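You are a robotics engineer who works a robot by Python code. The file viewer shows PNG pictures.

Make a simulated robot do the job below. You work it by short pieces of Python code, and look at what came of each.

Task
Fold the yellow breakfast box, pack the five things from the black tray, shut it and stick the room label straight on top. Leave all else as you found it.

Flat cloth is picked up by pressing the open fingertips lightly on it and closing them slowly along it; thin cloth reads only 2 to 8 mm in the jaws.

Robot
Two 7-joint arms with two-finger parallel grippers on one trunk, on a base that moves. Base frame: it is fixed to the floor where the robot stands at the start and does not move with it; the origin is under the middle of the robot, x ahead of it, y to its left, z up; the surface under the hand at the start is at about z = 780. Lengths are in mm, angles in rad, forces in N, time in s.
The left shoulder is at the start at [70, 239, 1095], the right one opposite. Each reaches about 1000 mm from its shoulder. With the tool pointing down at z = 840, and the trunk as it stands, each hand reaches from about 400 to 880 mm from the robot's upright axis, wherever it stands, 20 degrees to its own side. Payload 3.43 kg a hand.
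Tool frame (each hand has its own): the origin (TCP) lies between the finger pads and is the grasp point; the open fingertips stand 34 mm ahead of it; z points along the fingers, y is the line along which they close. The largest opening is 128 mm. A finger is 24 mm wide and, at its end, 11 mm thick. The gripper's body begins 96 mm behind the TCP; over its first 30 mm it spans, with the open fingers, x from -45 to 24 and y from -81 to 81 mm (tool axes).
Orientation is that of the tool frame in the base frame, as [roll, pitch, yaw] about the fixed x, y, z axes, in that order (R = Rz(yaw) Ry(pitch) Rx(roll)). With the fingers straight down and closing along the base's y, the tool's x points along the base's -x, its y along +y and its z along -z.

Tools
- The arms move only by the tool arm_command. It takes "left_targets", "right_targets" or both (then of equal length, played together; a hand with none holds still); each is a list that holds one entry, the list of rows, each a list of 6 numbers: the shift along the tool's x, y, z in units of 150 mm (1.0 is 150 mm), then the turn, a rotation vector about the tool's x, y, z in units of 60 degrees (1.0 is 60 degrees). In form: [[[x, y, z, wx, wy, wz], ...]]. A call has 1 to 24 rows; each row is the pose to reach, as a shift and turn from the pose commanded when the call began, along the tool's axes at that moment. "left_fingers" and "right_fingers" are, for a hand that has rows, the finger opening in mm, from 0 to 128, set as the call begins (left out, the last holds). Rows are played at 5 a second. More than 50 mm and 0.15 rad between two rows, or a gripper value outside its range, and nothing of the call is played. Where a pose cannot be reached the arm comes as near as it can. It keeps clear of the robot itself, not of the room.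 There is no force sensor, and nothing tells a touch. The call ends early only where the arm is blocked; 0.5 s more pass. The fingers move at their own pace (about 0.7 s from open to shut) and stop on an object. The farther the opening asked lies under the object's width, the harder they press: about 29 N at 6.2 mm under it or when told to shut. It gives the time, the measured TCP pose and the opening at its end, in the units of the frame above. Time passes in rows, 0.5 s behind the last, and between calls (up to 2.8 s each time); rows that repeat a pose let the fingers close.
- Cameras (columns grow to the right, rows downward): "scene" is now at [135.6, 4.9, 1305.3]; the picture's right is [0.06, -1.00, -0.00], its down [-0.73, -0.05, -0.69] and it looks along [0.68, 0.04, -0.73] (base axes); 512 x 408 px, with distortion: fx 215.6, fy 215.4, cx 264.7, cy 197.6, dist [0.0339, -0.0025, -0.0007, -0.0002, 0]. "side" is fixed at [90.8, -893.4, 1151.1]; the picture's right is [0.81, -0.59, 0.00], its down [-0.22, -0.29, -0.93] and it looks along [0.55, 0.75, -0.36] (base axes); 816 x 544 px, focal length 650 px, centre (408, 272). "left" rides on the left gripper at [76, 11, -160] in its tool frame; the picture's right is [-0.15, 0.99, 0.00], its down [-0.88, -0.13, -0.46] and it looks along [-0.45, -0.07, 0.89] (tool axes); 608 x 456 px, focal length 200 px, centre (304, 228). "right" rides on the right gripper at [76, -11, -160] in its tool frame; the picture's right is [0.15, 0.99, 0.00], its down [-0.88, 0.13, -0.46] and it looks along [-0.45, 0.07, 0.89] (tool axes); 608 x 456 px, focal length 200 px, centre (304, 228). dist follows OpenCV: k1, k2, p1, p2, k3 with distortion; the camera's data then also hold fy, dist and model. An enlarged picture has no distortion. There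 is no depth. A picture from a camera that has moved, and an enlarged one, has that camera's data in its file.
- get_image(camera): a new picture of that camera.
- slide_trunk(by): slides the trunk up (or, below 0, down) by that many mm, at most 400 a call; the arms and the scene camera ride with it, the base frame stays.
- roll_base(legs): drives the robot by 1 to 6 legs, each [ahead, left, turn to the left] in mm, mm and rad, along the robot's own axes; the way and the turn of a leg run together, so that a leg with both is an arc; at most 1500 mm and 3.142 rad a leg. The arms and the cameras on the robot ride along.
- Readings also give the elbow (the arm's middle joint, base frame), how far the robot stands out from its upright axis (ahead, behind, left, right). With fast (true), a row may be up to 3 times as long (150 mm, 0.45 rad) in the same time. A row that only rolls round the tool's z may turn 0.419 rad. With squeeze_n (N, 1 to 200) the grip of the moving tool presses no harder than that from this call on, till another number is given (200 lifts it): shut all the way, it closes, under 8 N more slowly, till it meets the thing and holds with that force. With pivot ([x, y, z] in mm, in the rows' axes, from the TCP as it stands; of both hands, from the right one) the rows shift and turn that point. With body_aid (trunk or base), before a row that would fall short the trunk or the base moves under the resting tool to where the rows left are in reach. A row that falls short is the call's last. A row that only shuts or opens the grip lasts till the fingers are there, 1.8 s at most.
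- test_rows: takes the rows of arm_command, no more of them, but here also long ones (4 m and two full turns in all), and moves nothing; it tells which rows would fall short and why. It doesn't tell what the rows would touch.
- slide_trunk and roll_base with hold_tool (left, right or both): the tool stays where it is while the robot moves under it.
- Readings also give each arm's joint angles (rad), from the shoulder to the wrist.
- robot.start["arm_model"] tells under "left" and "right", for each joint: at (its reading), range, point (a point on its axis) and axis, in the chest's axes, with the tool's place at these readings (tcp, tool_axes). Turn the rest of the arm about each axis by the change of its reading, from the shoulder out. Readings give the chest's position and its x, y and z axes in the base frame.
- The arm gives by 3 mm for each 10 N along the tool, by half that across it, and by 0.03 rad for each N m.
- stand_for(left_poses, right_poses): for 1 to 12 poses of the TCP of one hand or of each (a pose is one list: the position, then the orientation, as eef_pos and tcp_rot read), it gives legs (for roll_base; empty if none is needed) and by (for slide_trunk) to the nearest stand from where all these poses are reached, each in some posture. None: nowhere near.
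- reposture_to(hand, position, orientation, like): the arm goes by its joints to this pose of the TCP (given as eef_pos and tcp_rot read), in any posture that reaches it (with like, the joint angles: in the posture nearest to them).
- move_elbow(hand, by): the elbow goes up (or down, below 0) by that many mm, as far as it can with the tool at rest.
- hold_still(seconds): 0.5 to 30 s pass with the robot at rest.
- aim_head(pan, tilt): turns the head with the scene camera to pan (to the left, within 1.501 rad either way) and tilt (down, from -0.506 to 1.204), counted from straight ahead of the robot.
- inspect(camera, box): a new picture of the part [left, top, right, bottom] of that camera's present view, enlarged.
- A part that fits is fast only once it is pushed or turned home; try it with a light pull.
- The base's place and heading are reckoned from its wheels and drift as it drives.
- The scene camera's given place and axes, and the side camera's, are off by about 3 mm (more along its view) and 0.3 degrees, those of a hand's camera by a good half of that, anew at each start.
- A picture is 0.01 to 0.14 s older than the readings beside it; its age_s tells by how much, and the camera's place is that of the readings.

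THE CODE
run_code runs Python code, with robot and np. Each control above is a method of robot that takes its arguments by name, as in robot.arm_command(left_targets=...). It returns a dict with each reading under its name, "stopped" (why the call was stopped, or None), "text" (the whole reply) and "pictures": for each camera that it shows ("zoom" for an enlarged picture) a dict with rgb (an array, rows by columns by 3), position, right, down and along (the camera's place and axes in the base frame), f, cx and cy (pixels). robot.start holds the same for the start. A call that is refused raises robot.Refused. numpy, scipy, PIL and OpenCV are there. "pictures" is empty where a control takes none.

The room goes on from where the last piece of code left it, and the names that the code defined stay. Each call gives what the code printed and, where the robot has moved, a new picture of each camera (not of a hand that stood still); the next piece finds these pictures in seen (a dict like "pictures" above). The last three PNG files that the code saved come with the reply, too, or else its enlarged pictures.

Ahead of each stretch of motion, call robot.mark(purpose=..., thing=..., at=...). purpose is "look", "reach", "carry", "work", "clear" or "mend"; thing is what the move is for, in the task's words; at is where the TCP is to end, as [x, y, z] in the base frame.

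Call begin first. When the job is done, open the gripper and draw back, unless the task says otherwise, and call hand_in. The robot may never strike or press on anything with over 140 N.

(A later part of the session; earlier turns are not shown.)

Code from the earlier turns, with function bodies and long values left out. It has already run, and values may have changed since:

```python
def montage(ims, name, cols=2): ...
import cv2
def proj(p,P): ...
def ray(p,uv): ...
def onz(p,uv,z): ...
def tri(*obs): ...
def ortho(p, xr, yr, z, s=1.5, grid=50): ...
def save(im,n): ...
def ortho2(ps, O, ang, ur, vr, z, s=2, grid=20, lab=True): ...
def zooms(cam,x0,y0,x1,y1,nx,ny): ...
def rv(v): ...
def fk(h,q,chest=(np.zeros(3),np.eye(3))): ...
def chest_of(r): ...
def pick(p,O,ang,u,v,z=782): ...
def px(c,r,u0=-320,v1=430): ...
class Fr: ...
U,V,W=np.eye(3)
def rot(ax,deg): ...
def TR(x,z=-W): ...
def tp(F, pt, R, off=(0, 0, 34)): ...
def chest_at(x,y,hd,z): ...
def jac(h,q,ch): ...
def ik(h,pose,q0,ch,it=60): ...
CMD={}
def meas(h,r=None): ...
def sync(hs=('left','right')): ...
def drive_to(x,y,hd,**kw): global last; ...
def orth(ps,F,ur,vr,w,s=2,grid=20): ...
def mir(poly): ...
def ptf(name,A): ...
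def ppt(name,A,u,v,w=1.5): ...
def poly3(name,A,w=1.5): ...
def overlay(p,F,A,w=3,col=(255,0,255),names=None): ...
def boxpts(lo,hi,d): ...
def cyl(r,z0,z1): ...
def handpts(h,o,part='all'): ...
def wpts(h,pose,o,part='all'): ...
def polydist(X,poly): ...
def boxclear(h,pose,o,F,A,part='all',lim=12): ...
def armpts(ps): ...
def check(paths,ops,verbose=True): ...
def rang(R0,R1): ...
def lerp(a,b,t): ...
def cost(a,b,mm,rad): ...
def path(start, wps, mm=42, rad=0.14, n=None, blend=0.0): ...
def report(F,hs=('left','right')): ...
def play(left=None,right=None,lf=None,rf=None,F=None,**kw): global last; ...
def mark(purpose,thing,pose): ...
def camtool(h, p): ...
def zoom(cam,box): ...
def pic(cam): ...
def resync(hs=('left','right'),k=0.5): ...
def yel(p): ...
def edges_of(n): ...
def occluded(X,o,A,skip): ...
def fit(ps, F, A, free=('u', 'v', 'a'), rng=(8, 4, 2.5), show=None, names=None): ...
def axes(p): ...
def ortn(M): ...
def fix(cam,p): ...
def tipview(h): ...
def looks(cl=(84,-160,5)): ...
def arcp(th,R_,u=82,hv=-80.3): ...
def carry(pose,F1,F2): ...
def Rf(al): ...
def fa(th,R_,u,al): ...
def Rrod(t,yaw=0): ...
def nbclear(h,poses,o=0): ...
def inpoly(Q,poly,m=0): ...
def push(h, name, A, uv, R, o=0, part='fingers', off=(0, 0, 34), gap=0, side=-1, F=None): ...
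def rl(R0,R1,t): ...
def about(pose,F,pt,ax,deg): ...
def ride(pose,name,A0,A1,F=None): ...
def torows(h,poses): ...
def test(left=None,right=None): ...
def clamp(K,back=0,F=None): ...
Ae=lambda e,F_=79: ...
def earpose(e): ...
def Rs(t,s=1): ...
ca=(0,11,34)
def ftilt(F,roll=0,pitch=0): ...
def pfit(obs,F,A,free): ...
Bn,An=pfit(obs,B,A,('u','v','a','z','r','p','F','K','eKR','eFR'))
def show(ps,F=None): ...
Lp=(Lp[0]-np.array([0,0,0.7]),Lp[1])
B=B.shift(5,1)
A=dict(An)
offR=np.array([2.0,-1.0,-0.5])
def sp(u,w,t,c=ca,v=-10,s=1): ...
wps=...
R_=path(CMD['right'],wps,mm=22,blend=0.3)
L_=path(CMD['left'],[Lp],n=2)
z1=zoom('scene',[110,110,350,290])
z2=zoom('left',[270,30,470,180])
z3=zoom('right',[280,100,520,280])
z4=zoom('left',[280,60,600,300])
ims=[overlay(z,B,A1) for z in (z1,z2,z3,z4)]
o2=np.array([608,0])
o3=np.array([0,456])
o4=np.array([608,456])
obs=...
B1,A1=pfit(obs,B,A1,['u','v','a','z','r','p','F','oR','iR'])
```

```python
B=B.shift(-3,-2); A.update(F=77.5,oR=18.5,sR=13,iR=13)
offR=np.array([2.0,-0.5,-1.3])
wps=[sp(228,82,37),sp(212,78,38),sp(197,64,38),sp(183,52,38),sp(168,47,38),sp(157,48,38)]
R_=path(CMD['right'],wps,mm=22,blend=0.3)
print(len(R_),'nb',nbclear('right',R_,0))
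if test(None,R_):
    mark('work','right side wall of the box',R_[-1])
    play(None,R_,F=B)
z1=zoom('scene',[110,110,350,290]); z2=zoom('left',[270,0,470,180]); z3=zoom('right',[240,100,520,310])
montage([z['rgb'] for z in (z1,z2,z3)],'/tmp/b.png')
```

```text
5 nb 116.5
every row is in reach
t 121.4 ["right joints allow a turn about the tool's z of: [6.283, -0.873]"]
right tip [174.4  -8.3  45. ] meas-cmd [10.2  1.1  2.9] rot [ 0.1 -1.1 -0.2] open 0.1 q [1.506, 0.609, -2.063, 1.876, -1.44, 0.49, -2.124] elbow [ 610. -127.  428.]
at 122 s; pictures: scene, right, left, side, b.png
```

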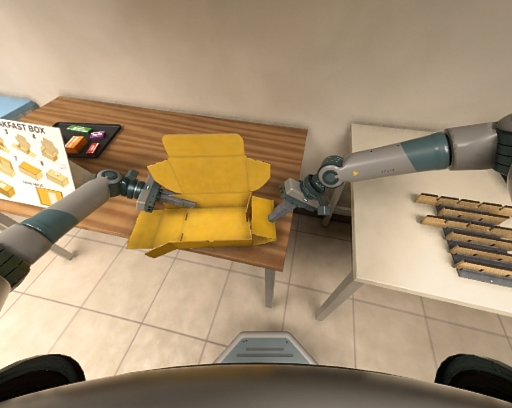

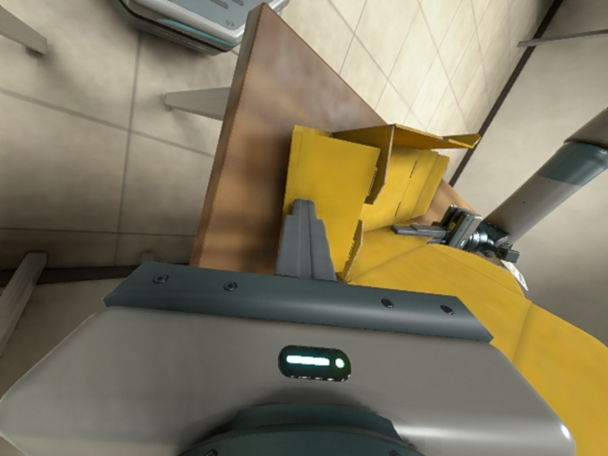

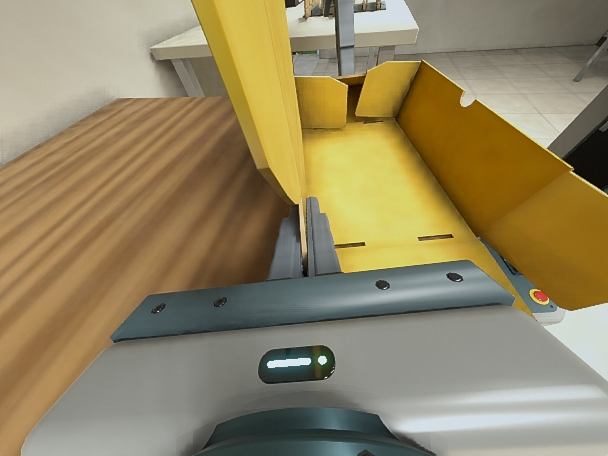

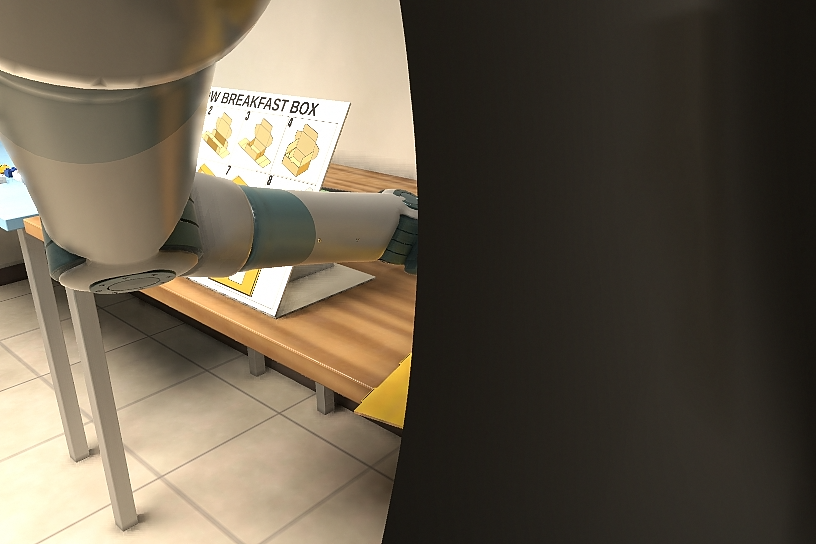

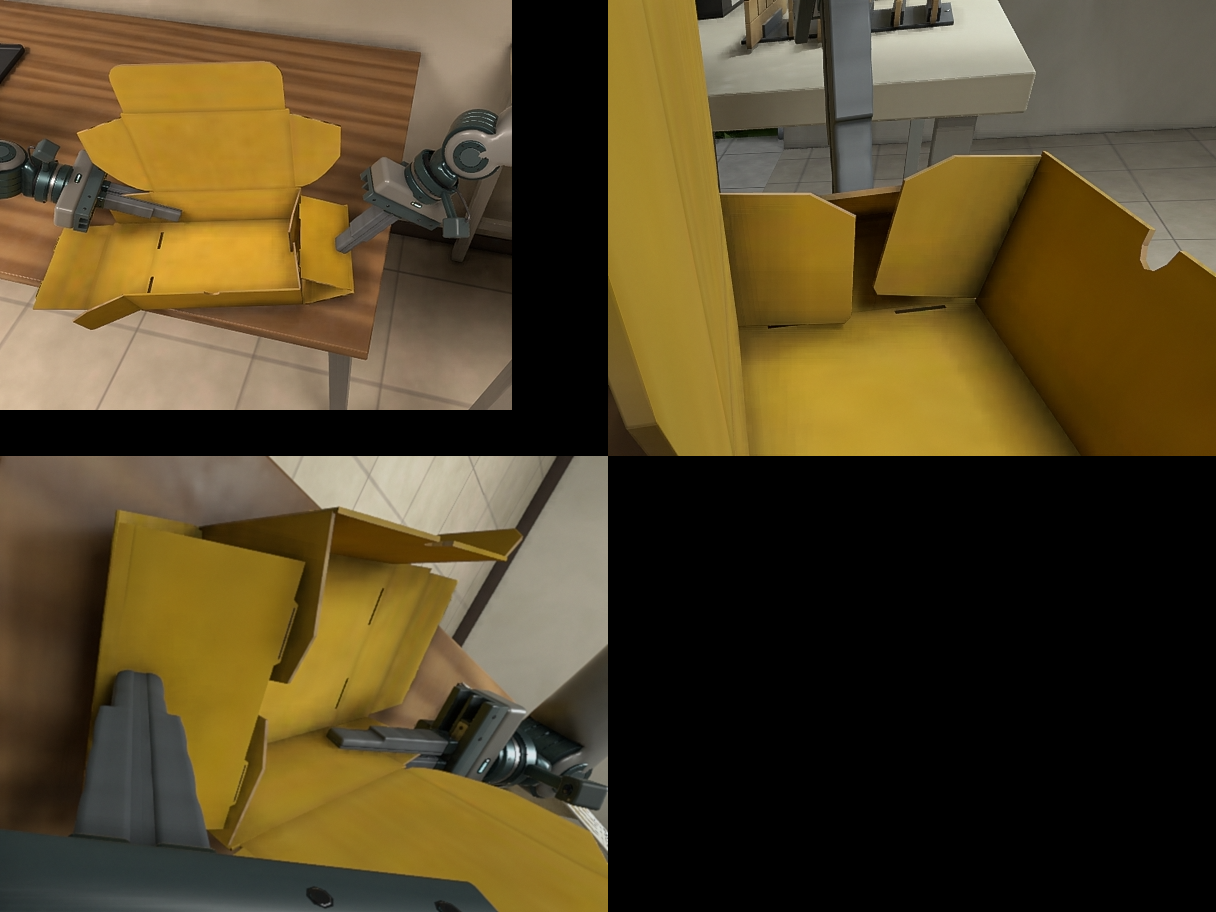

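```python
report(B)
obs=[(z2,'floor',(119.4,-27,3),np.array((896,312))-o2),(z2,'floor',(119.4,-60.5,3),np.array((944,307))-o2),
(z3,'floor',(-119.4,-60.5,3),np.array((382,589))-o3),(z3,'floor',(-119.4,-27,3),np.array((370,625))-o3),(z3,'floor',(-119.4,27,3),np.array((348,678))-o3),(z3,'floor',(-119.4,60.5,3),np.array((339,708))-o3),
(z3,'F',(123,-162,1.5),np.array((337,508))-o3),(z2,'F',(123,-162,1.5),np.array((1046,152))-o2),
(z3,'oR',(207.7,-83,0),np.array((117,510))-o3),(z3,'iR',(293,-76,0),np.array((305,562))-o3),(z3,'iR',(293,76,0),np.array((226,828))-o3),(z3,'iR',(213.7,-79,0),np.array((134,524))-o3),(z3,'oR',(125.3,-83,3),np.array((201,526))-o3)]
A1=dict(A); A1.update(oR=17,sR=62,iR=62)
B1,A1=pfit(obs,B,A1,['u','v','a','r','F','oR','sR','iR'])
montage([overlay(z,B1,A1,w=0) for z in (z1,z2,z3)],'/tmp/a.png')
from scipy.optimize import minimize
LL=np.array([82.4,6,79.3]); H0=np.array([125.3,1.5])
def chain(th):
    a=np.cumsum(th); d=np.c_[np.cos(a),np.sin(a)]; P=np.vstack([H0,H0+np.cumsum(d*LL[:,None],0)]); return P,d
def frects(tip,t,o):
    t=np.radians(t); z=np.array([-np.sin(t),-np.cos(t)]); y=np.array([-np.cos(t),np.sin(t)]); out=[]
    for s in (1,-1):
        out.append((tip+y*s*(o/2+5.5)-z*20,y,z,5.5,20)); out.append((tip+y*s*(o/2+9)-z*85,y,z,9,45))
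    return out
EAR=(np.array([123,40.]),np.array([1.,0]),np.array([0,1.]),1.5,45.)
def segrect(a,d,L,r,rad=1.0):
    # nearest approach of segment to rounded rectangle: gap, s on segment, normal (rect->segment), point on rect (local)
    c,y,z,hy,hz=r; hy-=rad; hz-=rad
    cs=np.array([c+y*i*hy+z*j*hz for i in(1,-1) for j in(1,-1)])
    S=np.r_[np.clip((cs-a)@d,0,L),0,L]; X=a+S[:,None]*d; q=np.c_[(X-c)@y,(X-c)@z]; qc=np.clip(q,[-hy,-hz],[hy,hz]); D=np.linalg.norm(q-qc,axis=1); k=D.argmin()
    n=(q[k]-qc[k])/max(D[k],1e-9); return D[k]-rad-1.5,S[k],n[0]*y+n[1]*z,qc[k]
def sim(poses,th0,rest0,mu=1.0,g0=5,step=1.0,yl=22,ear=True):
    th=np.radians(th0).astype(float); rest=np.radians(rest0).astype(float); g=np.radians(g0); kc=3.0; log=[]; prev=poses[0]; fr=[]
    for nxt in poses[1:]:
        n=int(np.ceil(max(np.linalg.norm(np.array(nxt[0])-prev[0]),abs(nxt[1]-prev[1])*1.5,abs(nxt[2]-prev[2])/2)/step))
        for i in range(1,n+1):
            f=i/n; Rs_=frects(np.array(prev[0])*(1-f)+np.array(nxt[0])*f,prev[1]*(1-f)+nxt[1]*f,prev[2]*(1-f)+nxt[2]*f)+([EAR] if ear else [])
            P,d=chain(th); pairs=[(l,j) for l in range(3) for j,r in enumerate(Rs_) if segrect(P[l],d[l],LL[l],r)[0]<6]
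            def E(x):
                P,d=chain(x); e=0.5*((x-rest)**2).sum()+g*((P[0,1]+P[1,1])/2*82.4+(P[2,1]+P[3,1])/2*85)/168/84+0.5*kc*(np.minimum(P[1:,1]-1.5,0)**2).sum()+2*((x-th)**2).sum()
                for l,j in pairs: e+=0.5*kc*min(segrect(P[l],d[l],LL[l],Rs_[j])[0],0)**2
                for l,j,s,q,tn,N,t0 in fr:
                    c,y,z=Rs_[j][:3]; dt=(P[l]+d[l]*s-(c+y*q[0]+z*q[1]))@tn-t0; e+=(mu if j<4 else 0.3)*N*np.sqrt(dt*dt+0.03**2)
                return e
            th=minimize(E,th,method='BFGS',options={'gtol':1e-5,'maxiter':40}).x
            Y=np.radians(yl); rest=np.clip(rest,0.59*(th-Y),0.59*(th+Y))
            P,d=chain(th); fr=[]
            for l,j in pairs:
                gap,s,nn,q=segrect(P[l],d[l],LL[l],Rs_[j])
                if gap<0:
                    tn=np.array([-nn[1],nn[0]]); c,y,z=Rs_[j][:3]; fr.append((l,j,s,q,tn,-gap*kc,(P[l]+d[l]*s-(c+y*q[0]+z*q[1]))@tn))
        log.append((th.copy(),Rs_,[(l,j,round(s),round(N*100,1)) for l,j,s,q,tn,N,t0 in fr])); prev=nxt
    return log,np.degrees(th),np.degrees(rest)
def P2(u,w,t,o=0,c=None):
    cy=(o/2+11) if c in (None,'cb') else (o/2 if c=='ci' else (-o/2 if c=='cB' else 0)); tt=np.radians(t)
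    return (np.array([u,w])-cy*np.array([-np.cos(tt),np.sin(tt)]),t,o)
def plog(log):
    for th,r,c in log: print('  ',np.degrees(th).round(0),'abs',np.degrees(th.sum()).round(0),c)
import time; t0=time.time()
old=[P2(251,66,35),P2(228,82,37),P2(212,78,38),P2(197,64,38),P2(183,52,38),P2(172,49,38)]
for mu in (0.4,0.8,1.2):
    lg,th,rs=sim(old,[18.5,13,13],[0,0,0],mu,ear=False); print(mu,rs.round()); plog(lg)
print(time.time()-t0)
```

```text
left tip [-91.4  84.4  26.9] meas-cmd [-6.2 -0.7  1.9] rot [-0.3 -0.  -0.4] open 2.9 q [0.674, 0.833, -0.871, 1.211, 2.217, -1.246, 1.515] elbow [-396. -231.  241.]
right tip [174.4  -8.3  45. ] meas-cmd [10.2  1.1  2.9] rot [ 0.1 -1.1 -0.2] open 0.1 q [1.506, 0.609, -2.063, 1.876, -1.44, 0.49, -2.124] elbow [ 610. -127.  428.]
pfit {'u': -10.7, 'v': 0.8, 'a': -1.0, 'r': -0.4, 'F': 77.6, 'oR': 23.5, 'sR': 102.8, 'iR': 29.8} res 3.7
0.4 [0. 0. 0.]
   [-0. -0.  0.] abs 0.0 []
   [-0. -0.  0.] abs 0.0 []
   [-0. -0.  0.] abs 0.0 []
   [-0. -0.  0.] abs 0.0 []
   [-0. -0.  0.] abs 0.0 []
0.8 [0. 0. 0.]
   [-0. -0.  0.] abs 0.0 []
   [-0. -0.  0.] abs 0.0 []
   [-0. -0.  0.] abs 0.0 []
   [-0. -0.  0.] abs 0.0 []
   [-0. -0.  0.] abs 0.0 []
1.2 [0. 0. 0.]
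   [-0. -0.  0.] abs 0.0 []
   [-0. -0.  0.] abs 0.0 []
   [-0. -0.  0.] abs 0.0 []
   [-0. -0.  0.] abs 0.0 []
   [-0. -0.  0.] abs 0.0 []
12.45444393157959
at 122 s; pictures: a.png
```

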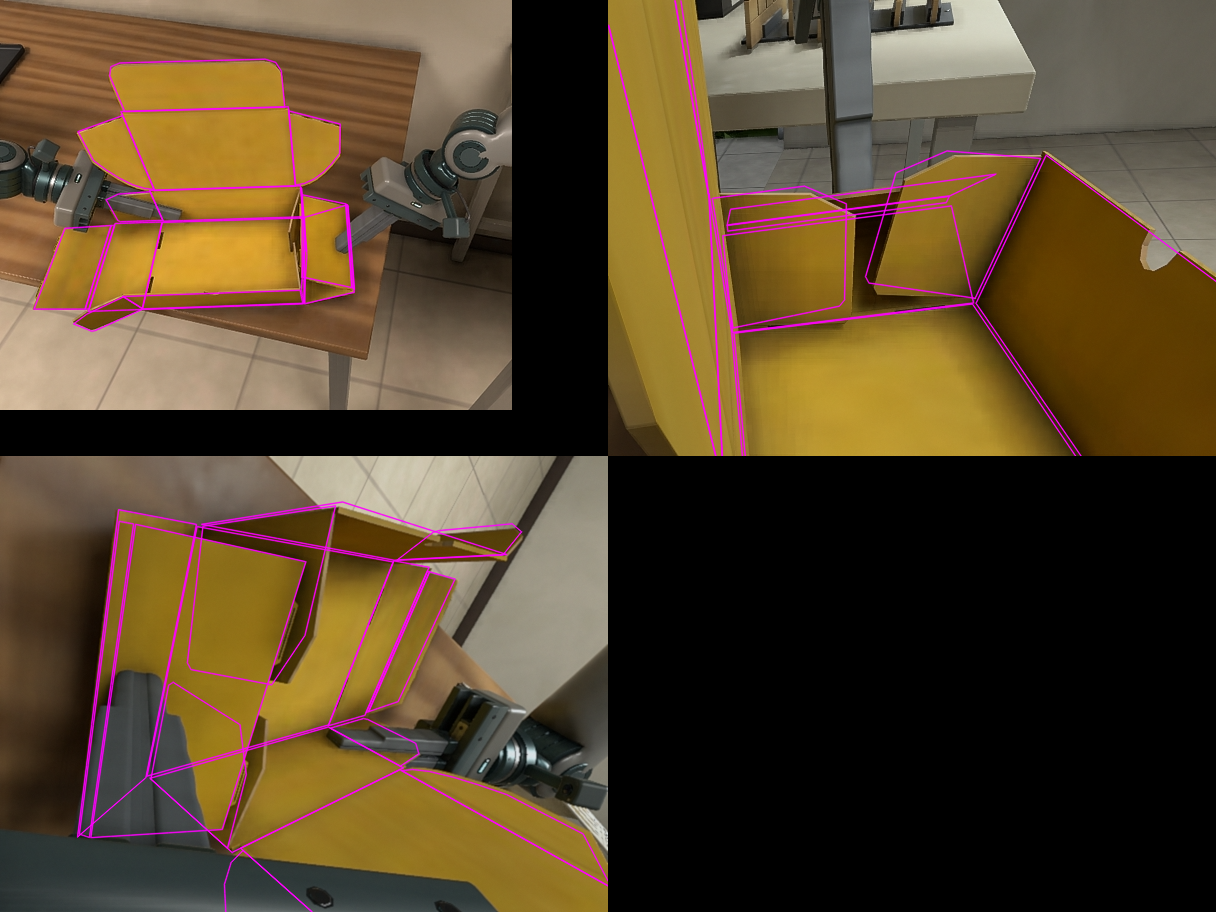

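```python
old=[P2(296,-19,30),P2(286,-17,30),P2(284,4,30),P2(278,24,31),P2(267,46,33),P2(251,66,35),P2(230,82,37),P2(214,78,38),P2(199,64,38),P2(185,53,38),P2(176,51,38)]
def sim(poses,th0,rest0,mu=1.0,g0=5,step=1.0,yl=22,ear=True,kh=(1,1,1)):
    th=np.radians(th0).astype(float); rest=np.radians(rest0).astype(float); g=np.radians(g0); kc=0.3; log=[]; prev=poses[0]; fr=[]; kh=np.array(kh,float)
    for nxt in poses[1:]:
        n=max(1,int(np.ceil(max(np.linalg.norm(np.array(nxt[0])-prev[0]),abs(nxt[1]-prev[1])*1.5,abs(nxt[2]-prev[2])/2)/step)))
        for i in range(1,n+1):
            f=i/n; Rs_=frects(np.array(prev[0])*(1-f)+np.array(nxt[0])*f,prev[1]*(1-f)+nxt[1]*f,prev[2]*(1-f)+nxt[2]*f)+([EAR] if ear else [])
            P,d=chain(th); pairs=[(l,j) for l in range(3) for j,r in enumerate(Rs_) if segrect(P[l],d[l],LL[l],r)[0]<6]
            def E(y_):
                x=th+y_/80; P,d=chain(x); e=0.5*(kh*(x-rest)**2).sum()+g*((P[0,1]+P[1,1])/2*82.4+(P[2,1]+P[3,1])/2*85)/168/84+0.5*kc*(np.minimum(P[1:,1]-1.5,0)**2).sum()+1*((x-th)**2).sum()
                for l,j in pairs: e+=0.5*kc*min(segrect(P[l],d[l],LL[l],Rs_[j])[0],0)**2
                for l,j,s,q,tn,N,t0 in fr:
                    c,y,z=Rs_[j][:3]; dt=(P[l]+d[l]*s-(c+y*q[0]+z*q[1]))@tn-t0; e+=(mu if j<4 else 0.3)*N*np.sqrt(dt*dt+0.03**2)
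                return e*100
            th=th+minimize(E,np.zeros(3),method='SLSQP',bounds=[(-6,6)]*3,options={'ftol':1e-7,'maxiter':40}).x/80
            Y=np.radians(yl); rest=np.clip(rest,0.59*(th-Y),0.59*(th+Y))
            P,d=chain(th); fr=[]
            for l,j in pairs:
                gap,s,nn,q=segrect(P[l],d[l],LL[l],Rs_[j])
                if gap<0:
                    tn=np.array([-nn[1],nn[0]]); c,y,z=Rs_[j][:3]; fr.append((l,j,s,q,tn,-gap*kc,(P[l]+d[l]*s-(c+y*q[0]+z*q[1]))@tn))
        log.append((th.copy(),Rs_,[(l,j,round(s),round(float(N)*100,1)) for l,j,s,q,tn,N,t0 in fr])); prev=nxt
    return log,np.degrees(th),np.degrees(rest)
t0=time.time()
for mu in (0.3,0.6,1.0):
    lg,th,rs=sim(old,[0,0,0],[0,0,0],mu,ear=False,step=0.8); print(mu,rs.round()); plog(lg)
print(time.time()-t0)
```

```text
0.3 [15.  0.  0.]
   [-0.  0.  0.] abs 0.0 []
   [3. 3. 3.] abs 10.0 [(2, 0, 79, 0.1)]
   [8. 6. 6.] abs 20.0 [(2, 0, 79, 0.2)]
   [14. 10.  9.] abs 32.0 [(2, 0, 79, 0.3)]
   [19. 13. 12.] abs 45.0 [(2, 0, 79, 0.3)]
   [29. 13. 12.] abs 54.0 [(2, 0, 47, 0.4)]
   [33. 15. 14.] abs 62.0 [(2, 0, 32, 0.3), (2, 1, 73, 0.2)]
   [38. 13. 11.] abs 62.0 [(2, 0, 9, 0.1), (2, 1, 50, 0.4)]
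   [42. 12. 10.] abs 64.0 [(2, 1, 31, 0.6)]
   [47. 10.  8.] abs 66.0 [(2, 1, 23, 0.6)]
0.6 [6. 0. 0.]
   [-0.  0.  0.] abs 0.0 []
   [3. 3. 3.] abs 10.0 [(2, 0, 79, 0.1)]
   [7. 7. 7.] abs 21.0 [(2, 0, 79, 0.3)]
   [13. 10. 10.] abs 33.0 [(2, 0, 79, 0.3)]
   [18. 14. 13.] abs 46.0 [(2, 0, 79, 0.3)]
   [28. 14. 13.] abs 55.0 [(2, 0, 48, 0.5)]
   [24.  7.  6.] abs 37.0 []
   [ 1. -1. -1.] abs -1.0 []
   [ 1. -1. -1.] abs -1.0 []
   [ 1. -1. -1.] abs -1.0 []
1.0 [0. 0. 0.]
   [-0.  0.  0.] abs 0.0 []
   [3. 4. 3.] abs 10.0 [(2, 0, 79, 0.2)]
   [5. 9. 9.] abs 23.0 [(2, 0, 79, 0.6)]
   [10. 13. 12.] abs 35.0 [(2, 0, 79, 0.5)]
   [16. 16. 15.] abs 48.0 [(2, 0, 79, 0.4)]
   [-0.  0. -0.] abs 0.0 []
   [-0.  0. -0.] abs -0.0 []
   [-0.  0. -0.] abs -0.0 []
   [-0.  0. -0.] abs -0.0 []
   [-0.  0. -0.] abs -0.0 []
25.46593141555786
at 122 s; pictures: none, as the robot has not moved
```

```python
def sim(poses,th0,rest0,mu=1.0,g0=5,step=0.3,yl=22,ear=True,kh=(1,1,1),extra=()):
    th=np.radians(th0).astype(float); rest=np.radians(rest0).astype(float); g=np.radians(g0); kc=0.1; log=[]; prev=poses[0]; kh=np.array(kh,float); st={}; Y=np.radians(yl)
    def J(P,l,X):
        j=np.zeros((2,3))
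        for k in range(l+1): j[:,k]=[-(X[1]-P[k,1]),X[0]-P[k,0]]
        return j
    for nxt in poses[1:]:
        n=max(40,int(np.ceil(max(np.linalg.norm(np.array(nxt[0])-prev[0]),abs(nxt[1]-prev[1])*1.5,abs(nxt[2]-prev[2])/2)/step)))
        for i in range(1,n+1):
            f=i/n; Rs_=frects(np.array(prev[0])*(1-f)+np.array(nxt[0])*f,prev[1]*(1-f)+nxt[1]*f,prev[2]*(1-f)+nxt[2]*f)+([EAR] if ear else [])+list(extra)
            if i%10==1: P,d=chain(th); pairs=[(l,j) for l in range(3) for j,r in enumerate(Rs_) if segrect(P[l],d[l],LL[l],r)[0]<12]
            for it in range(3):
                P,d=chain(th); F_=-kh*(th-rest); H=np.diag(kh)+np.eye(3)*1.0
                F_-=g/168/84*(82.4*J(P,0,(P[0]+P[1])/2)[1]+85*J(P,2,(P[2]+P[3])/2)[1])
                for l in (0,2):
                    if P[l+1,1]<1.5: j_=J(P,l,P[l+1])[1]; F_+=kc*(1.5-P[l+1,1])*j_; H+=kc*np.outer(j_,j_)
                if th[0]>np.pi/2: F_[0]-=300*(th[0]-np.pi/2); H[0,0]+=300
                new={}
                for l,j in pairs:
                    gap,s,nn,q=segrect(P[l],d[l],LL[l],Rs_[j])
                    if gap>0: continue
                    X=P[l]+d[l]*s; Jx=J(P,l,X); tn=np.array([-nn[1],nn[0]]); N=-gap*kc; c,y,z=Rs_[j][:3]; T=0
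                    if (l,j) in st:
                        s0,q0,t0,T0=st[(l,j)][:4]; T=T0-kc*(((P[l]+d[l]*s0-(c+y*q0[0]+z*q0[1]))-t0)@tn)
                    m=(mu if j<4 else 0.3)*N; jt=tn@Jx; jn=nn@Jx
                    if abs(T)>m: H+=kc*m/abs(T)*np.outer(jt,jt); T=np.sign(T)*m
                    else: H+=kc*np.outer(jt,jt)
                    F_+=N*jn+T*jt; H+=kc*np.outer(jn,jn); new[(l,j)]=(s,q,X-(c+y*q[0]+z*q[1]),T,N)
                if it<2:
                    dx=np.linalg.solve(H,F_); mx=np.abs(J(P,2,P[3])@dx).max()+np.abs(dx[0])*82; th=th+dx*min(1,0.8/max(mx,1e-9))
            st=new; rest=np.clip(rest,0.59*(th-Y),0.59*(th+Y))
        log.append((th.copy(),Rs_,[(l,j,round(v[0]),round(float(v[4])*100,1),round(float(v[3]/max(v[4],1e-9)),1)) for (l,j),v in st.items()])); prev=nxt
    return log,np.degrees(th),np.degrees(rest)
t0=time.time()
for mu in (0.4,0.6,0.8,1.0,1.4):
    lg,th,rs=sim(old,[0,0,0],[0,0,0],mu,ear=False); print(mu,rs.round()); plog(lg[4:])
print(time.time()-t0)
```

```text
0.4 [14.  0.  0.]
   [18. 14. 14.] abs 46.0 [(2, 0, 79, 0.4, 0.4)]
   [26. 17. 16.] abs 59.0 [(2, 0, 49, 0.6, 0.4)]
   [31. 18. 16.] abs 66.0 [(2, 0, 33, 0.8, 0.4)]
   [38. 13. 11.] abs 62.0 [(2, 0, 9, 0.3, 0.4), (2, 1, 50, 0.4, 0.4)]
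   [42. 12. 10.] abs 64.0 [(0, 0, 82, 0.0, 0.4), (1, 0, 0, 0.0, 0.4), (2, 1, 31, 0.6, 0.4)]
   [46. 11.  9.] abs 67.0 [(2, 1, 23, 0.7, 0.4)]
0.6 [ 1. 27. 23.]
   [17. 16. 15.] abs 47.0 [(2, 0, 79, 0.4, 0.6)]
   [23. 20. 19.] abs 62.0 [(2, 0, 51, 0.7, 0.6)]
   [18. 35. 31.] abs 83.0 [(2, 0, 47, 1.0, 0.6)]
   [ 9. 50. 46.] abs 105.0 [(2, 0, 46, 1.2, 0.3)]
   [ 5. 63. 56.] abs 124.0 [(2, 0, 45, 1.4, -0.0)]
   [ 8. 68. 60.] abs 137.0 [(2, 0, 44, 1.4, -0.2)]
0.8 [ 0. 27. 23.]
   [14. 17. 17.] abs 49.0 [(2, 0, 79, 0.4, 0.8)]
   [20. 24. 21.] abs 65.0 [(2, 0, 54, 0.7, 0.8)]
   [14. 38. 34.] abs 86.0 [(2, 0, 53, 0.9, 0.6)]
   [ 5. 51. 48.] abs 104.0 [(2, 0, 52, 1.1, 0.3)]
   [ 1. 62. 58.] abs 121.0 [(2, 0, 51, 1.2, 0.1)]
   [ 3. 67. 61.] abs 132.0 [(2, 0, 51, 1.3, -0.1)]
1.0 [ 0. 26. 24.]
   [12. 20. 19.] abs 51.0 [(2, 0, 79, 0.5, 1.0)]
   [17. 28. 25.] abs 69.0 [(2, 0, 58, 0.7, 0.9)]
   [11. 40. 37.] abs 87.0 [(2, 0, 57, 0.9, 0.6)]
   [ 2. 52. 49.] abs 104.0 [(2, 0, 56, 1.0, 0.4)]
   [-0. 57. 64.] abs 120.0 [(2, 0, 53, 1.3, 1.0)]
   [ 2. 66. 63.] abs 131.0 [(2, 0, 52, 1.2, -0.0)]
1.4 [ 0. 25. 26.]
   [ 9. 22. 22.] abs 53.0 [(2, 0, 79, 0.5, 1.4)]
   [13. 31. 29.] abs 72.0 [(2, 0, 62, 0.7, 0.9)]
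   [ 7. 41. 39.] abs 88.0 [(2, 0, 62, 0.8, 0.7)]
   [-0. 49. 55.] abs 103.0 [(2, 0, 59, 1.0, 1.4)]
   [-0. 55. 66.] abs 120.0 [(2, 0, 53, 1.3, 1.4)]
   [ 2. 65. 64.] abs 131.0 [(2, 0, 53, 1.2, -0.0)]
7.984798908233643
at 122 s; pictures: none, as the robot has not moved
```

```python
EAR=(np.array([123,36.]),np.array([1.,0]),np.array([0,1.]),1.5,45.)
def cpt(t1,t2,s):
    P,d=chain(np.radians([t1,t2*0.53,t2*0.47])); return P[2]+d[2]*s+1.5*np.array([d[2][1],-d[2][0]])
for t1,t2 in [(23.5,132.6),(22,115),(30,98),(40,93),(50,92),(60,92),(70,92),(80,92),(90,90)]: print(t1,t2,cpt(t1,t2,30).round(1))
def drawsim(log,name,cols=5):
    ims=[]
    for th,Rs_,c in log:
        im=np.full((300,300,3),255,np.uint8); f=lambda X:(np.c_[(X[:,0]-50)*1.5,290-X[:,1]*1.5]).astype(np.int32)
        for cc,y,z,hy,hz in Rs_: cv2.polylines(im,[f(np.array([cc+y*i*hy+z*j*hz for i,j in((1,1),(1,-1),(-1,-1),(-1,1))]))],True,(0,0,200),1)
        cv2.polylines(im,[f(np.vstack([[0,1.5],chain(th)[0]]))],False,(200,140,0),3); ims.append(im)
    montage(ims,name,cols)
o=48
pl=[P2(177.5,53,38),P2(181,58,38),P2(182,73,39),P2(172,84,41)]
pl.append((pl[-1][0],41,o))
pl+=[P2(140,99,42,o),P2(124,102,42,o),P2(131,70,38,o,'cB'),P2(128,58,30,o,'cB'),P2(128,47,20,o,'cB'),P2(128,39,10,o,'cB'),P2(128,33,0,o,'cB'),P2(128,30,0,30,'cB'),P2(128,30,0,12,'cB')]
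for mu in (0.4,0.55,0.9):
    lg,th,rs=sim(pl,[23.5,70,62.6],[1,28,24],mu); print(mu,rs.round()); plog(lg)
    if mu==0.55: drawsim(lg,'/tmp/a.png')
```

```text
23.5 132.6 [173.7  53.9]
22 115 [181.5  59.9]
30 98 [180.2  73.2]
40 93 [169.1  83.4]
50 92 [154.6  90.2]
60 92 [138.8  94. ]
70 92 [122.5  94.9]
80 92 [106.4  93. ]
90 90 [90.9 89.4]
0.4 [10. 41.  8.]
   [18. 66. 50.] abs 135.0 [(0, 4, 0, 7.0, 0.0), (2, 0, 33, 1.3, -0.4)]
   [21. 58. 43.] abs 122.0 [(0, 4, 0, 7.0, 0.0), (2, 0, 41, 0.8, -0.4)]
   [27. 57. 43.] abs 127.0 [(0, 4, 0, 7.0, 0.0), (2, 0, 47, 0.7, -0.4)]
   [32. 57. 43.] abs 132.0 [(0, 4, 0, 7.0, 0.0), (2, 0, 63, 0.5, -0.4)]
   [36. 87. 25.] abs 147.0 [(0, 4, 0, 7.0, 0.0), (1, 2, 6, 12.8, -0.4), (2, 2, 0, 12.8, -0.4)]
   [ 33. 102.  13.] abs 148.0 [(0, 4, 0, 7.0, 0.0), (2, 2, 18, 25.0, -0.4)]
   [31. 74. 23.] abs 128.0 [(0, 4, 0, 7.0, 0.0), (2, 2, 55, 25.0, -0.4), (2, 3, 64, 0.4, -0.4)]
   [30. 80. 28.] abs 138.0 [(0, 4, 0, 7.0, 0.0), (2, 2, 55, 25.0, -0.4), (2, 3, 64, 0.6, -0.3)]
   [30. 84. 32.] abs 146.0 [(0, 4, 0, 7.0, 0.0), (2, 2, 54, 25.0, -0.4), (2, 3, 64, 0.7, -0.3)]
   [32. 87. 36.] abs 155.0 [(0, 4, 0, 7.0, 0.0), (2, 2, 54, 25.0, -0.4), (2, 3, 63, 2.3, -0.4), (2, 4, 75, 1.3, -0.3)]
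   [26. 78. 28.] abs 132.0 [(0, 4, 0, 7.0, 0.0), (2, 3, 79, 22.5, -0.4)]
   [15. 66. 18.] abs 99.0 [(0, 4, 0, 7.0, 0.0)]
   [ 7. 47. 10.] abs 63.0 [(0, 4, 0, 7.0, 0.0)]
0.55 [40. 36. 43.]
   [19. 67. 50.] abs 136.0 [(0, 4, 0, 7.0, 0.0), (2, 0, 32, 1.4, -0.6)]
   [23. 57. 43.] abs 123.0 [(0, 4, 0, 7.0, 0.0), (2, 0, 39, 0.8, -0.6)]
   [31. 55. 41.] abs 127.0 [(0, 4, 0, 7.0, 0.0), (2, 0, 41, 0.7, -0.6)]
   [39. 54. 40.] abs 132.0 [(0, 4, 0, 7.0, 0.0), (2, 0, 53, 0.5, -0.6)]
   [44. 60. 40.] abs 144.0 [(0, 2, 82, 14.1, 0.0), (0, 4, 0, 7.0, 0.0), (1, 2, 1, 15.4, 0.6), (2, 0, 45, 0.6, -0.6)]
   [52. 59. 43.] abs 153.0 [(0, 2, 75, 25.0, 0.0), (0, 4, 0, 7.0, 0.0), (1, 2, 0, 25.0, 0.5), (2, 0, 49, 0.6, -0.6), (2, 2, 0, 0.1, 0.6)]
   [76. 52. 38.] abs 166.0 [(0, 2, 82, 25.0, 0.0), (0, 4, 0, 7.0, 0.0), (1, 2, 0, 25.0, 0.5), (2, 0, 51, 0.4, -0.6), (2, 2, 0, 0.4, 0.6)]
   [76. 62. 47.] abs 185.0 [(0, 2, 82, 25.0, 0.0), (0, 4, 0, 7.0, 0.0), (1, 2, 0, 25.0, 0.5), (2, 0, 54, 0.7, -0.6)]
   [82. 63. 61.] abs 206.0 [(0, 2, 46, 25.0, 0.0), (0, 4, 0, 7.0, 0.0), (2, 0, 54, 2.3, -0.3), (2, 4, 11, 5.4, -0.3)]
   [88. 75. 60.] abs 223.0 [(0, 2, 38, 0.8, 0.6), (0, 4, 0, 7.0, 0.0), (2, 0, 57, 1.0, -0.6)]
   [89. 79. 65.] abs 233.0 [(0, 3, 82, 0.3, 0.6), (0, 4, 0, 7.0, 0.0), (1, 3, 0, 0.3, 0.6), (2, 0, 66, 1.0, -0.6)]
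   [89. 79. 80.] abs 249.0 [(0, 3, 82, 0.9, 0.6), (0, 4, 0, 7.0, 0.0), (1, 3, 0, 0.9, 0.6), (2, 0, 59, 1.3, 0.6)]
   [89. 83. 95.] abs 267.0 [(0, 4, 0, 7.0, 0.0), (2, 0, 54, 1.9, 0.6), (2, 4, 5, 2.0, -0.3)]
0.9 [40. 37. 44.]
   [21. 67. 50.] abs 138.0 [(0, 4, 0, 7.0, 0.0), (2, 0, 30, 1.5, -0.8)]
   [25. 57. 41.] abs 123.0 [(0, 4, 0, 7.0, 0.0), (2, 0, 35, 0.8, -0.9)]
   [35. 54. 39.] abs 128.0 [(0, 4, 0, 7.0, 0.0), (2, 0, 35, 0.7, -0.9)]
   [48. 49. 35.] abs 132.0 [(0, 4, 0, 7.0, 0.0), (2, 0, 40, 0.4, -0.9)]
   [54. 54. 38.] abs 146.0 [(0, 4, 0, 7.0, 0.0), (2, 0, 30, 0.7, -0.6)]
   [64. 53. 38.] abs 155.0 [(0, 4, 0, 7.0, 0.0), (2, 0, 31, 0.7, -0.9)]
   [86. 45. 32.] abs 163.0 [(0, 2, 69, 1.2, -0.9), (0, 4, 0, 7.0, 0.0), (2, 0, 36, 0.3, 0.9)]
   [89. 59. 42.] abs 190.0 [(0, 4, 0, 7.0, 0.0), (2, 0, 36, 0.8, -0.9)]
   [90. 71. 52.] abs 213.0 [(0, 4, 0, 7.0, 0.0), (2, 0, 43, 1.1, -0.9)]
   [90. 78. 57.] abs 225.0 [(0, 4, 0, 7.0, 0.0), (2, 0, 54, 1.0, -0.9)]
   [90. 81. 62.] abs 233.0 [(0, 4, 0, 7.0, 0.0), (2, 0, 65, 1.0, -0.9)]
   [89. 78. 81.] abs 249.0 [(0, 3, 82, 1.0, 0.9), (0, 4, 0, 7.0, 0.0), (1, 3, 0, 1.0, 0.9), (2, 0, 59, 1.3, 0.9)]
   [89. 82. 96.] abs 267.0 [(0, 4, 0, 7.0, 0.0), (2, 0, 54, 1.9, 0.9), (2, 4, 5, 2.1, -0.3)]
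at 122 s; pictures: a.png
```

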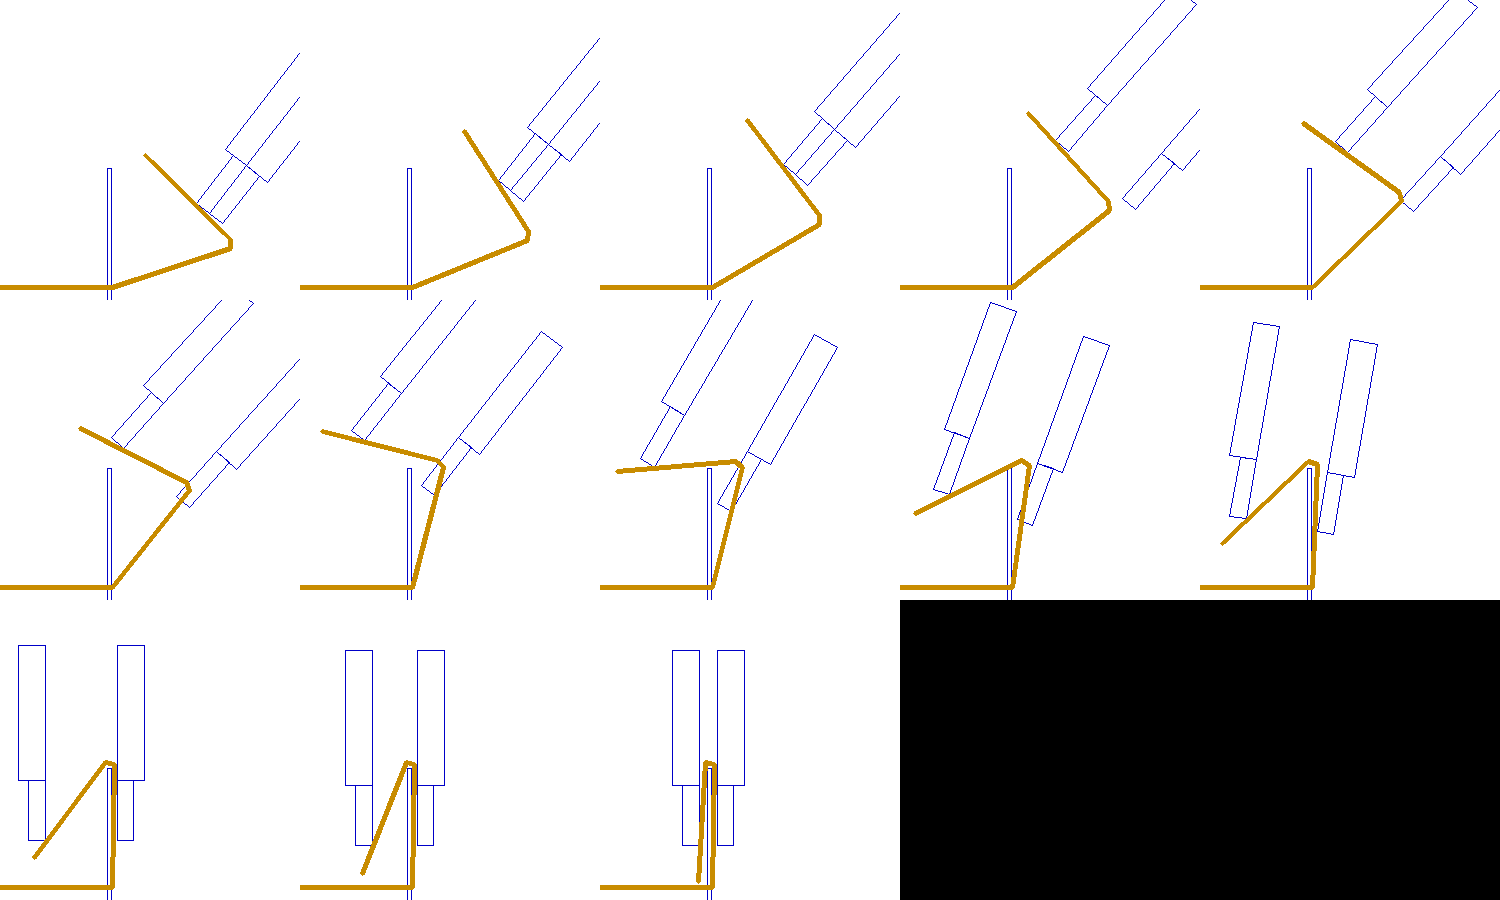

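```python
EAR=(np.array([122.5,44.]),np.array([1.,0]),np.array([0,1.]),1.5,38.)
def cpa(t1,ab,s,t2max=132.6):
    t2=ab-t1; P,d=chain(np.radians([t1,t2*0.56,t2*0.44])); return P[2]+d[2]*s+1.5*np.array([d[2][1],-d[2][0]]),P[3]+3*d[2]
for t1,ab in [(23.5,156),(23.5,148),(26,143),(33,142),(42,141),(52,143),(64,145),(70,160),(80,172)]: print(t1,ab,[x.round(1) for x in cpa(t1,ab,31)])
def plan(o,du=0,dw=0,s=31,tt=38):
    f=lambda t1,ab,t,o_=0,c=None,ds=0: P2(*(cpa(t1,ab,s-ds)[0]+[du,dw]),t,o_,c)
    pl=[P2(*cpa(23.5,156,20)[0],38,0,'ci'),f(24,146,37),f(32,143,36),f(42,141,36)]
    pl.append((pl[-1][0],36,o))
    pl+=[f(67,156,tt,o,'ci',11),f(72,166,tt,o,'ci',11)]
    g=lambda u,w,t,o_=o: P2(u+du,w+dw,t,o_,'cB')
    pl+=[g(136,58,tt),g(129,55,34),g(128,48,25),g(128,42,15),g(128,37,7),g(128,33,0),g(128,30,0,30),g(128,30,0,12)]
    return pl
for mu in (0.35,0.45,0.55,0.9):
    pl=plan(60); lg,th,rs=sim(pl,[23.5,70,62.6],[1,28,24],mu); print(mu,rs.round()); plog(lg)
    if mu==0.45: drawsim(lg,'/tmp/a.png')
```

```text
23.5 156 [array([172.4,  54.3]), array([124.9,  73.8])]
23.5 148 [array([175.,  58.]), array([130.7,  84. ])]
26 143 [array([175.3,  63.5]), array([133.5,  93.1])]
33 142 [array([170.5,  72.6]), array([129.1, 103. ])]
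42 141 [array([162.6,  83.3]), array([121.8, 114.4])]
52 143 [array([150.8,  92.1]), array([109. , 121.8])]
64 145 [array([134.9, 100.2]), array([ 92. , 128.4])]
70 160 [array([121.8,  96.1]), array([ 73.1, 112.3])]
80 172 [array([105.1,  92.9]), array([54.1, 98.6])]
0.35 [ 5. 40. 33.]
   [17. 67. 54.] abs 138.0 [(2, 0, 40, 1.3, -0.3)]
   [18. 63. 52.] abs 133.0 [(2, 0, 50, 0.9, -0.3)]
   [20. 61. 50.] abs 132.0 [(2, 0, 62, 0.7, -0.3)]
   [29. 60. 50.] abs 139.0 [(2, 0, 79, 0.5, -0.3)]
   [30. 85. 34.] abs 149.0 [(1, 2, 6, 0.1, -0.3), (2, 2, 2, 14.5, -0.3)]
   [20. 77. 52.] abs 150.0 [(2, 2, 22, 2.2, -0.4)]
   [15. 82. 63.] abs 161.0 [(2, 2, 64, 1.0, -0.3)]
   [16. 83. 66.] abs 165.0 [(2, 2, 68, 1.0, -0.3)]
   [13. 85. 69.] abs 167.0 [(2, 2, 70, 1.0, -0.3)]
   [10. 85. 71.] abs 167.0 [(2, 2, 70, 1.0, -0.3)]
   [ 8. 85. 74.] abs 168.0 [(2, 2, 79, 0.9, -0.3)]
   [ 7. 86. 77.] abs 170.0 [(2, 2, 79, 0.9, -0.2)]
   [ 6. 87. 78.] abs 171.0 [(2, 2, 79, 1.0, -0.2)]
   [ 6. 87. 78.] abs 171.0 [(2, 2, 79, 1.0, -0.2)]
0.45 [ 9. 32.  7.]
   [19. 67. 54.] abs 140.0 [(2, 0, 37, 1.3, -0.5)]
   [20. 63. 51.] abs 134.0 [(2, 0, 47, 1.7, -0.5)]
   [22. 61. 50.] abs 133.0 [(2, 0, 59, 0.7, -0.5)]
   [33. 59. 48.] abs 140.0 [(2, 0, 73, 0.6, -0.5)]
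   [ 36. 107.  12.] abs 155.0 [(0, 2, 82, 17.8, -0.1), (1, 2, 0, 17.8, -0.4), (2, 2, 0, 17.6, -0.4), (2, 4, 70, 0.2, 0.3)]
   [29. 90. 27.] abs 147.0 [(2, 0, 79, 0.3, -0.5), (2, 2, 15, 25.0, -0.4)]
   [27. 78. 25.] abs 130.0 [(2, 2, 49, 25.0, -0.4), (2, 3, 57, 0.6, -0.2)]
   [31. 81. 27.] abs 139.0 [(2, 2, 52, 25.0, -0.4), (2, 3, 57, 0.7, -0.5)]
   [33. 84. 30.] abs 146.0 [(2, 2, 51, 25.0, -0.4), (2, 3, 57, 0.7, -0.4)]
   [35. 85. 33.] abs 154.0 [(2, 2, 49, 25.0, -0.4), (2, 3, 57, 0.8, -0.5)]
   [36. 93. 28.] abs 158.0 [(2, 2, 49, 25.0, -0.4), (2, 3, 58, 22.0, -0.4), (2, 4, 70, 17.9, -0.3)]
   [24. 75. 25.] abs 124.0 []
   [11. 59. 13.] abs 83.0 []
   [ 4. 32.  7.] abs 43.0 []
0.55 [40. 35. 44.]
   [20. 67. 54.] abs 141.0 [(2, 0, 36, 1.4, -0.6)]
   [21. 63. 51.] abs 135.0 [(2, 0, 46, 1.6, -0.6)]
   [24. 61. 49.] abs 133.0 [(2, 0, 57, 0.7, -0.6)]
   [37. 58. 46.] abs 141.0 [(2, 0, 67, 0.6, -0.6)]
   [41. 60. 48.] abs 149.0 [(0, 2, 82, 25.0, -0.2), (1, 2, 1, 25.0, 0.3), (2, 0, 59, 0.7, -0.6)]
   [45. 62. 49.] abs 155.0 [(0, 2, 82, 25.0, -0.2), (1, 2, 0, 25.0, 0.3), (2, 0, 61, 0.7, -0.6), (2, 2, 0, 0.0, 0.6)]
   [68. 58. 45.] abs 170.0 [(0, 2, 82, 25.0, -0.2), (1, 2, 0, 25.0, 0.3), (2, 0, 66, 0.5, -0.6), (2, 2, 0, 0.2, 0.6)]
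   [72. 59. 46.] abs 177.0 [(0, 2, 82, 25.0, -0.2), (1, 2, 0, 25.0, 0.3), (2, 0, 68, 0.6, -0.6), (2, 2, 0, 0.2, 0.6)]
   [76. 52. 64.] abs 191.0 [(0, 2, 47, 25.0, -0.2), (1, 2, 0, 25.0, 0.3), (2, 0, 69, 4.6, -0.3), (2, 4, 20, 12.3, -0.3)]
   [83. 55. 68.] abs 207.0 [(0, 2, 41, 25.0, -0.2), (2, 0, 67, 2.1, 0.1), (2, 4, 10, 7.5, -0.3)]
   [88. 69. 62.] abs 218.0 [(0, 2, 36, 0.6, 0.6), (2, 0, 69, 0.8, -0.6)]
   [89. 71. 65.] abs 226.0 [(0, 3, 82, 0.3, 0.6), (0, 4, 5, 1.2, -0.0), (1, 3, 0, 0.3, 0.6), (2, 0, 75, 0.8, -0.6)]
   [89. 77. 83.] abs 249.0 [(0, 3, 82, 0.9, 0.6), (0, 4, 5, 1.1, -0.0), (1, 3, 0, 0.9, 0.6), (2, 0, 59, 1.4, 0.6)]
   [90. 81. 97.] abs 267.0 [(0, 4, 5, 1.7, -0.0), (2, 0, 54, 1.8, 0.6), (2, 4, 4, 2.1, -0.3)]
0.9 [40. 34. 45.]
   [23. 72. 50.] abs 144.0 [(2, 0, 22, 0.5, 0.3), (2, 2, 11, 2.8, -0.6)]
   [25. 63. 50.] abs 137.0 [(2, 0, 41, 1.5, -0.9)]
   [30. 59. 47.] abs 136.0 [(2, 0, 48, 0.8, -0.9)]
   [48. 54. 42.] abs 143.0 [(2, 0, 51, 0.6, -0.9)]
   [53. 57. 44.] abs 153.0 [(2, 0, 42, 0.8, -0.6)]
   [58. 58. 45.] abs 161.0 [(2, 0, 42, 0.8, -0.7)]
   [80. 51. 41.] abs 172.0 [(0, 2, 58, 1.8, 0.9), (2, 0, 48, 0.6, 0.9)]
   [87. 52. 42.] abs 180.0 [(0, 2, 54, 2.1, 0.9), (2, 0, 46, 0.6, 0.9)]
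   [90. 62. 46.] abs 197.0 [(0, 4, 5, 2.0, -0.0), (2, 0, 48, 0.7, -0.9)]
   [90. 69. 52.] abs 211.0 [(0, 4, 5, 2.0, -0.0), (2, 0, 57, 0.8, -0.9)]
   [90. 73. 57.] abs 220.0 [(0, 4, 5, 1.9, -0.0), (2, 0, 66, 0.8, -0.9)]
   [90. 76. 60.] abs 226.0 [(0, 4, 5, 1.9, -0.0), (2, 0, 73, 0.8, -0.9)]
   [89. 76. 84.] abs 249.0 [(0, 3, 82, 1.0, 0.9), (0, 4, 5, 1.1, -0.0), (1, 3, 0, 1.0, 0.9), (2, 0, 59, 1.4, 0.9)]
   [90. 79. 99.] abs 267.0 [(0, 4, 5, 1.7, -0.0), (2, 0, 54, 1.9, 0.9), (2, 4, 4, 2.2, -0.3)]
at 122 s; pictures: a.png
```

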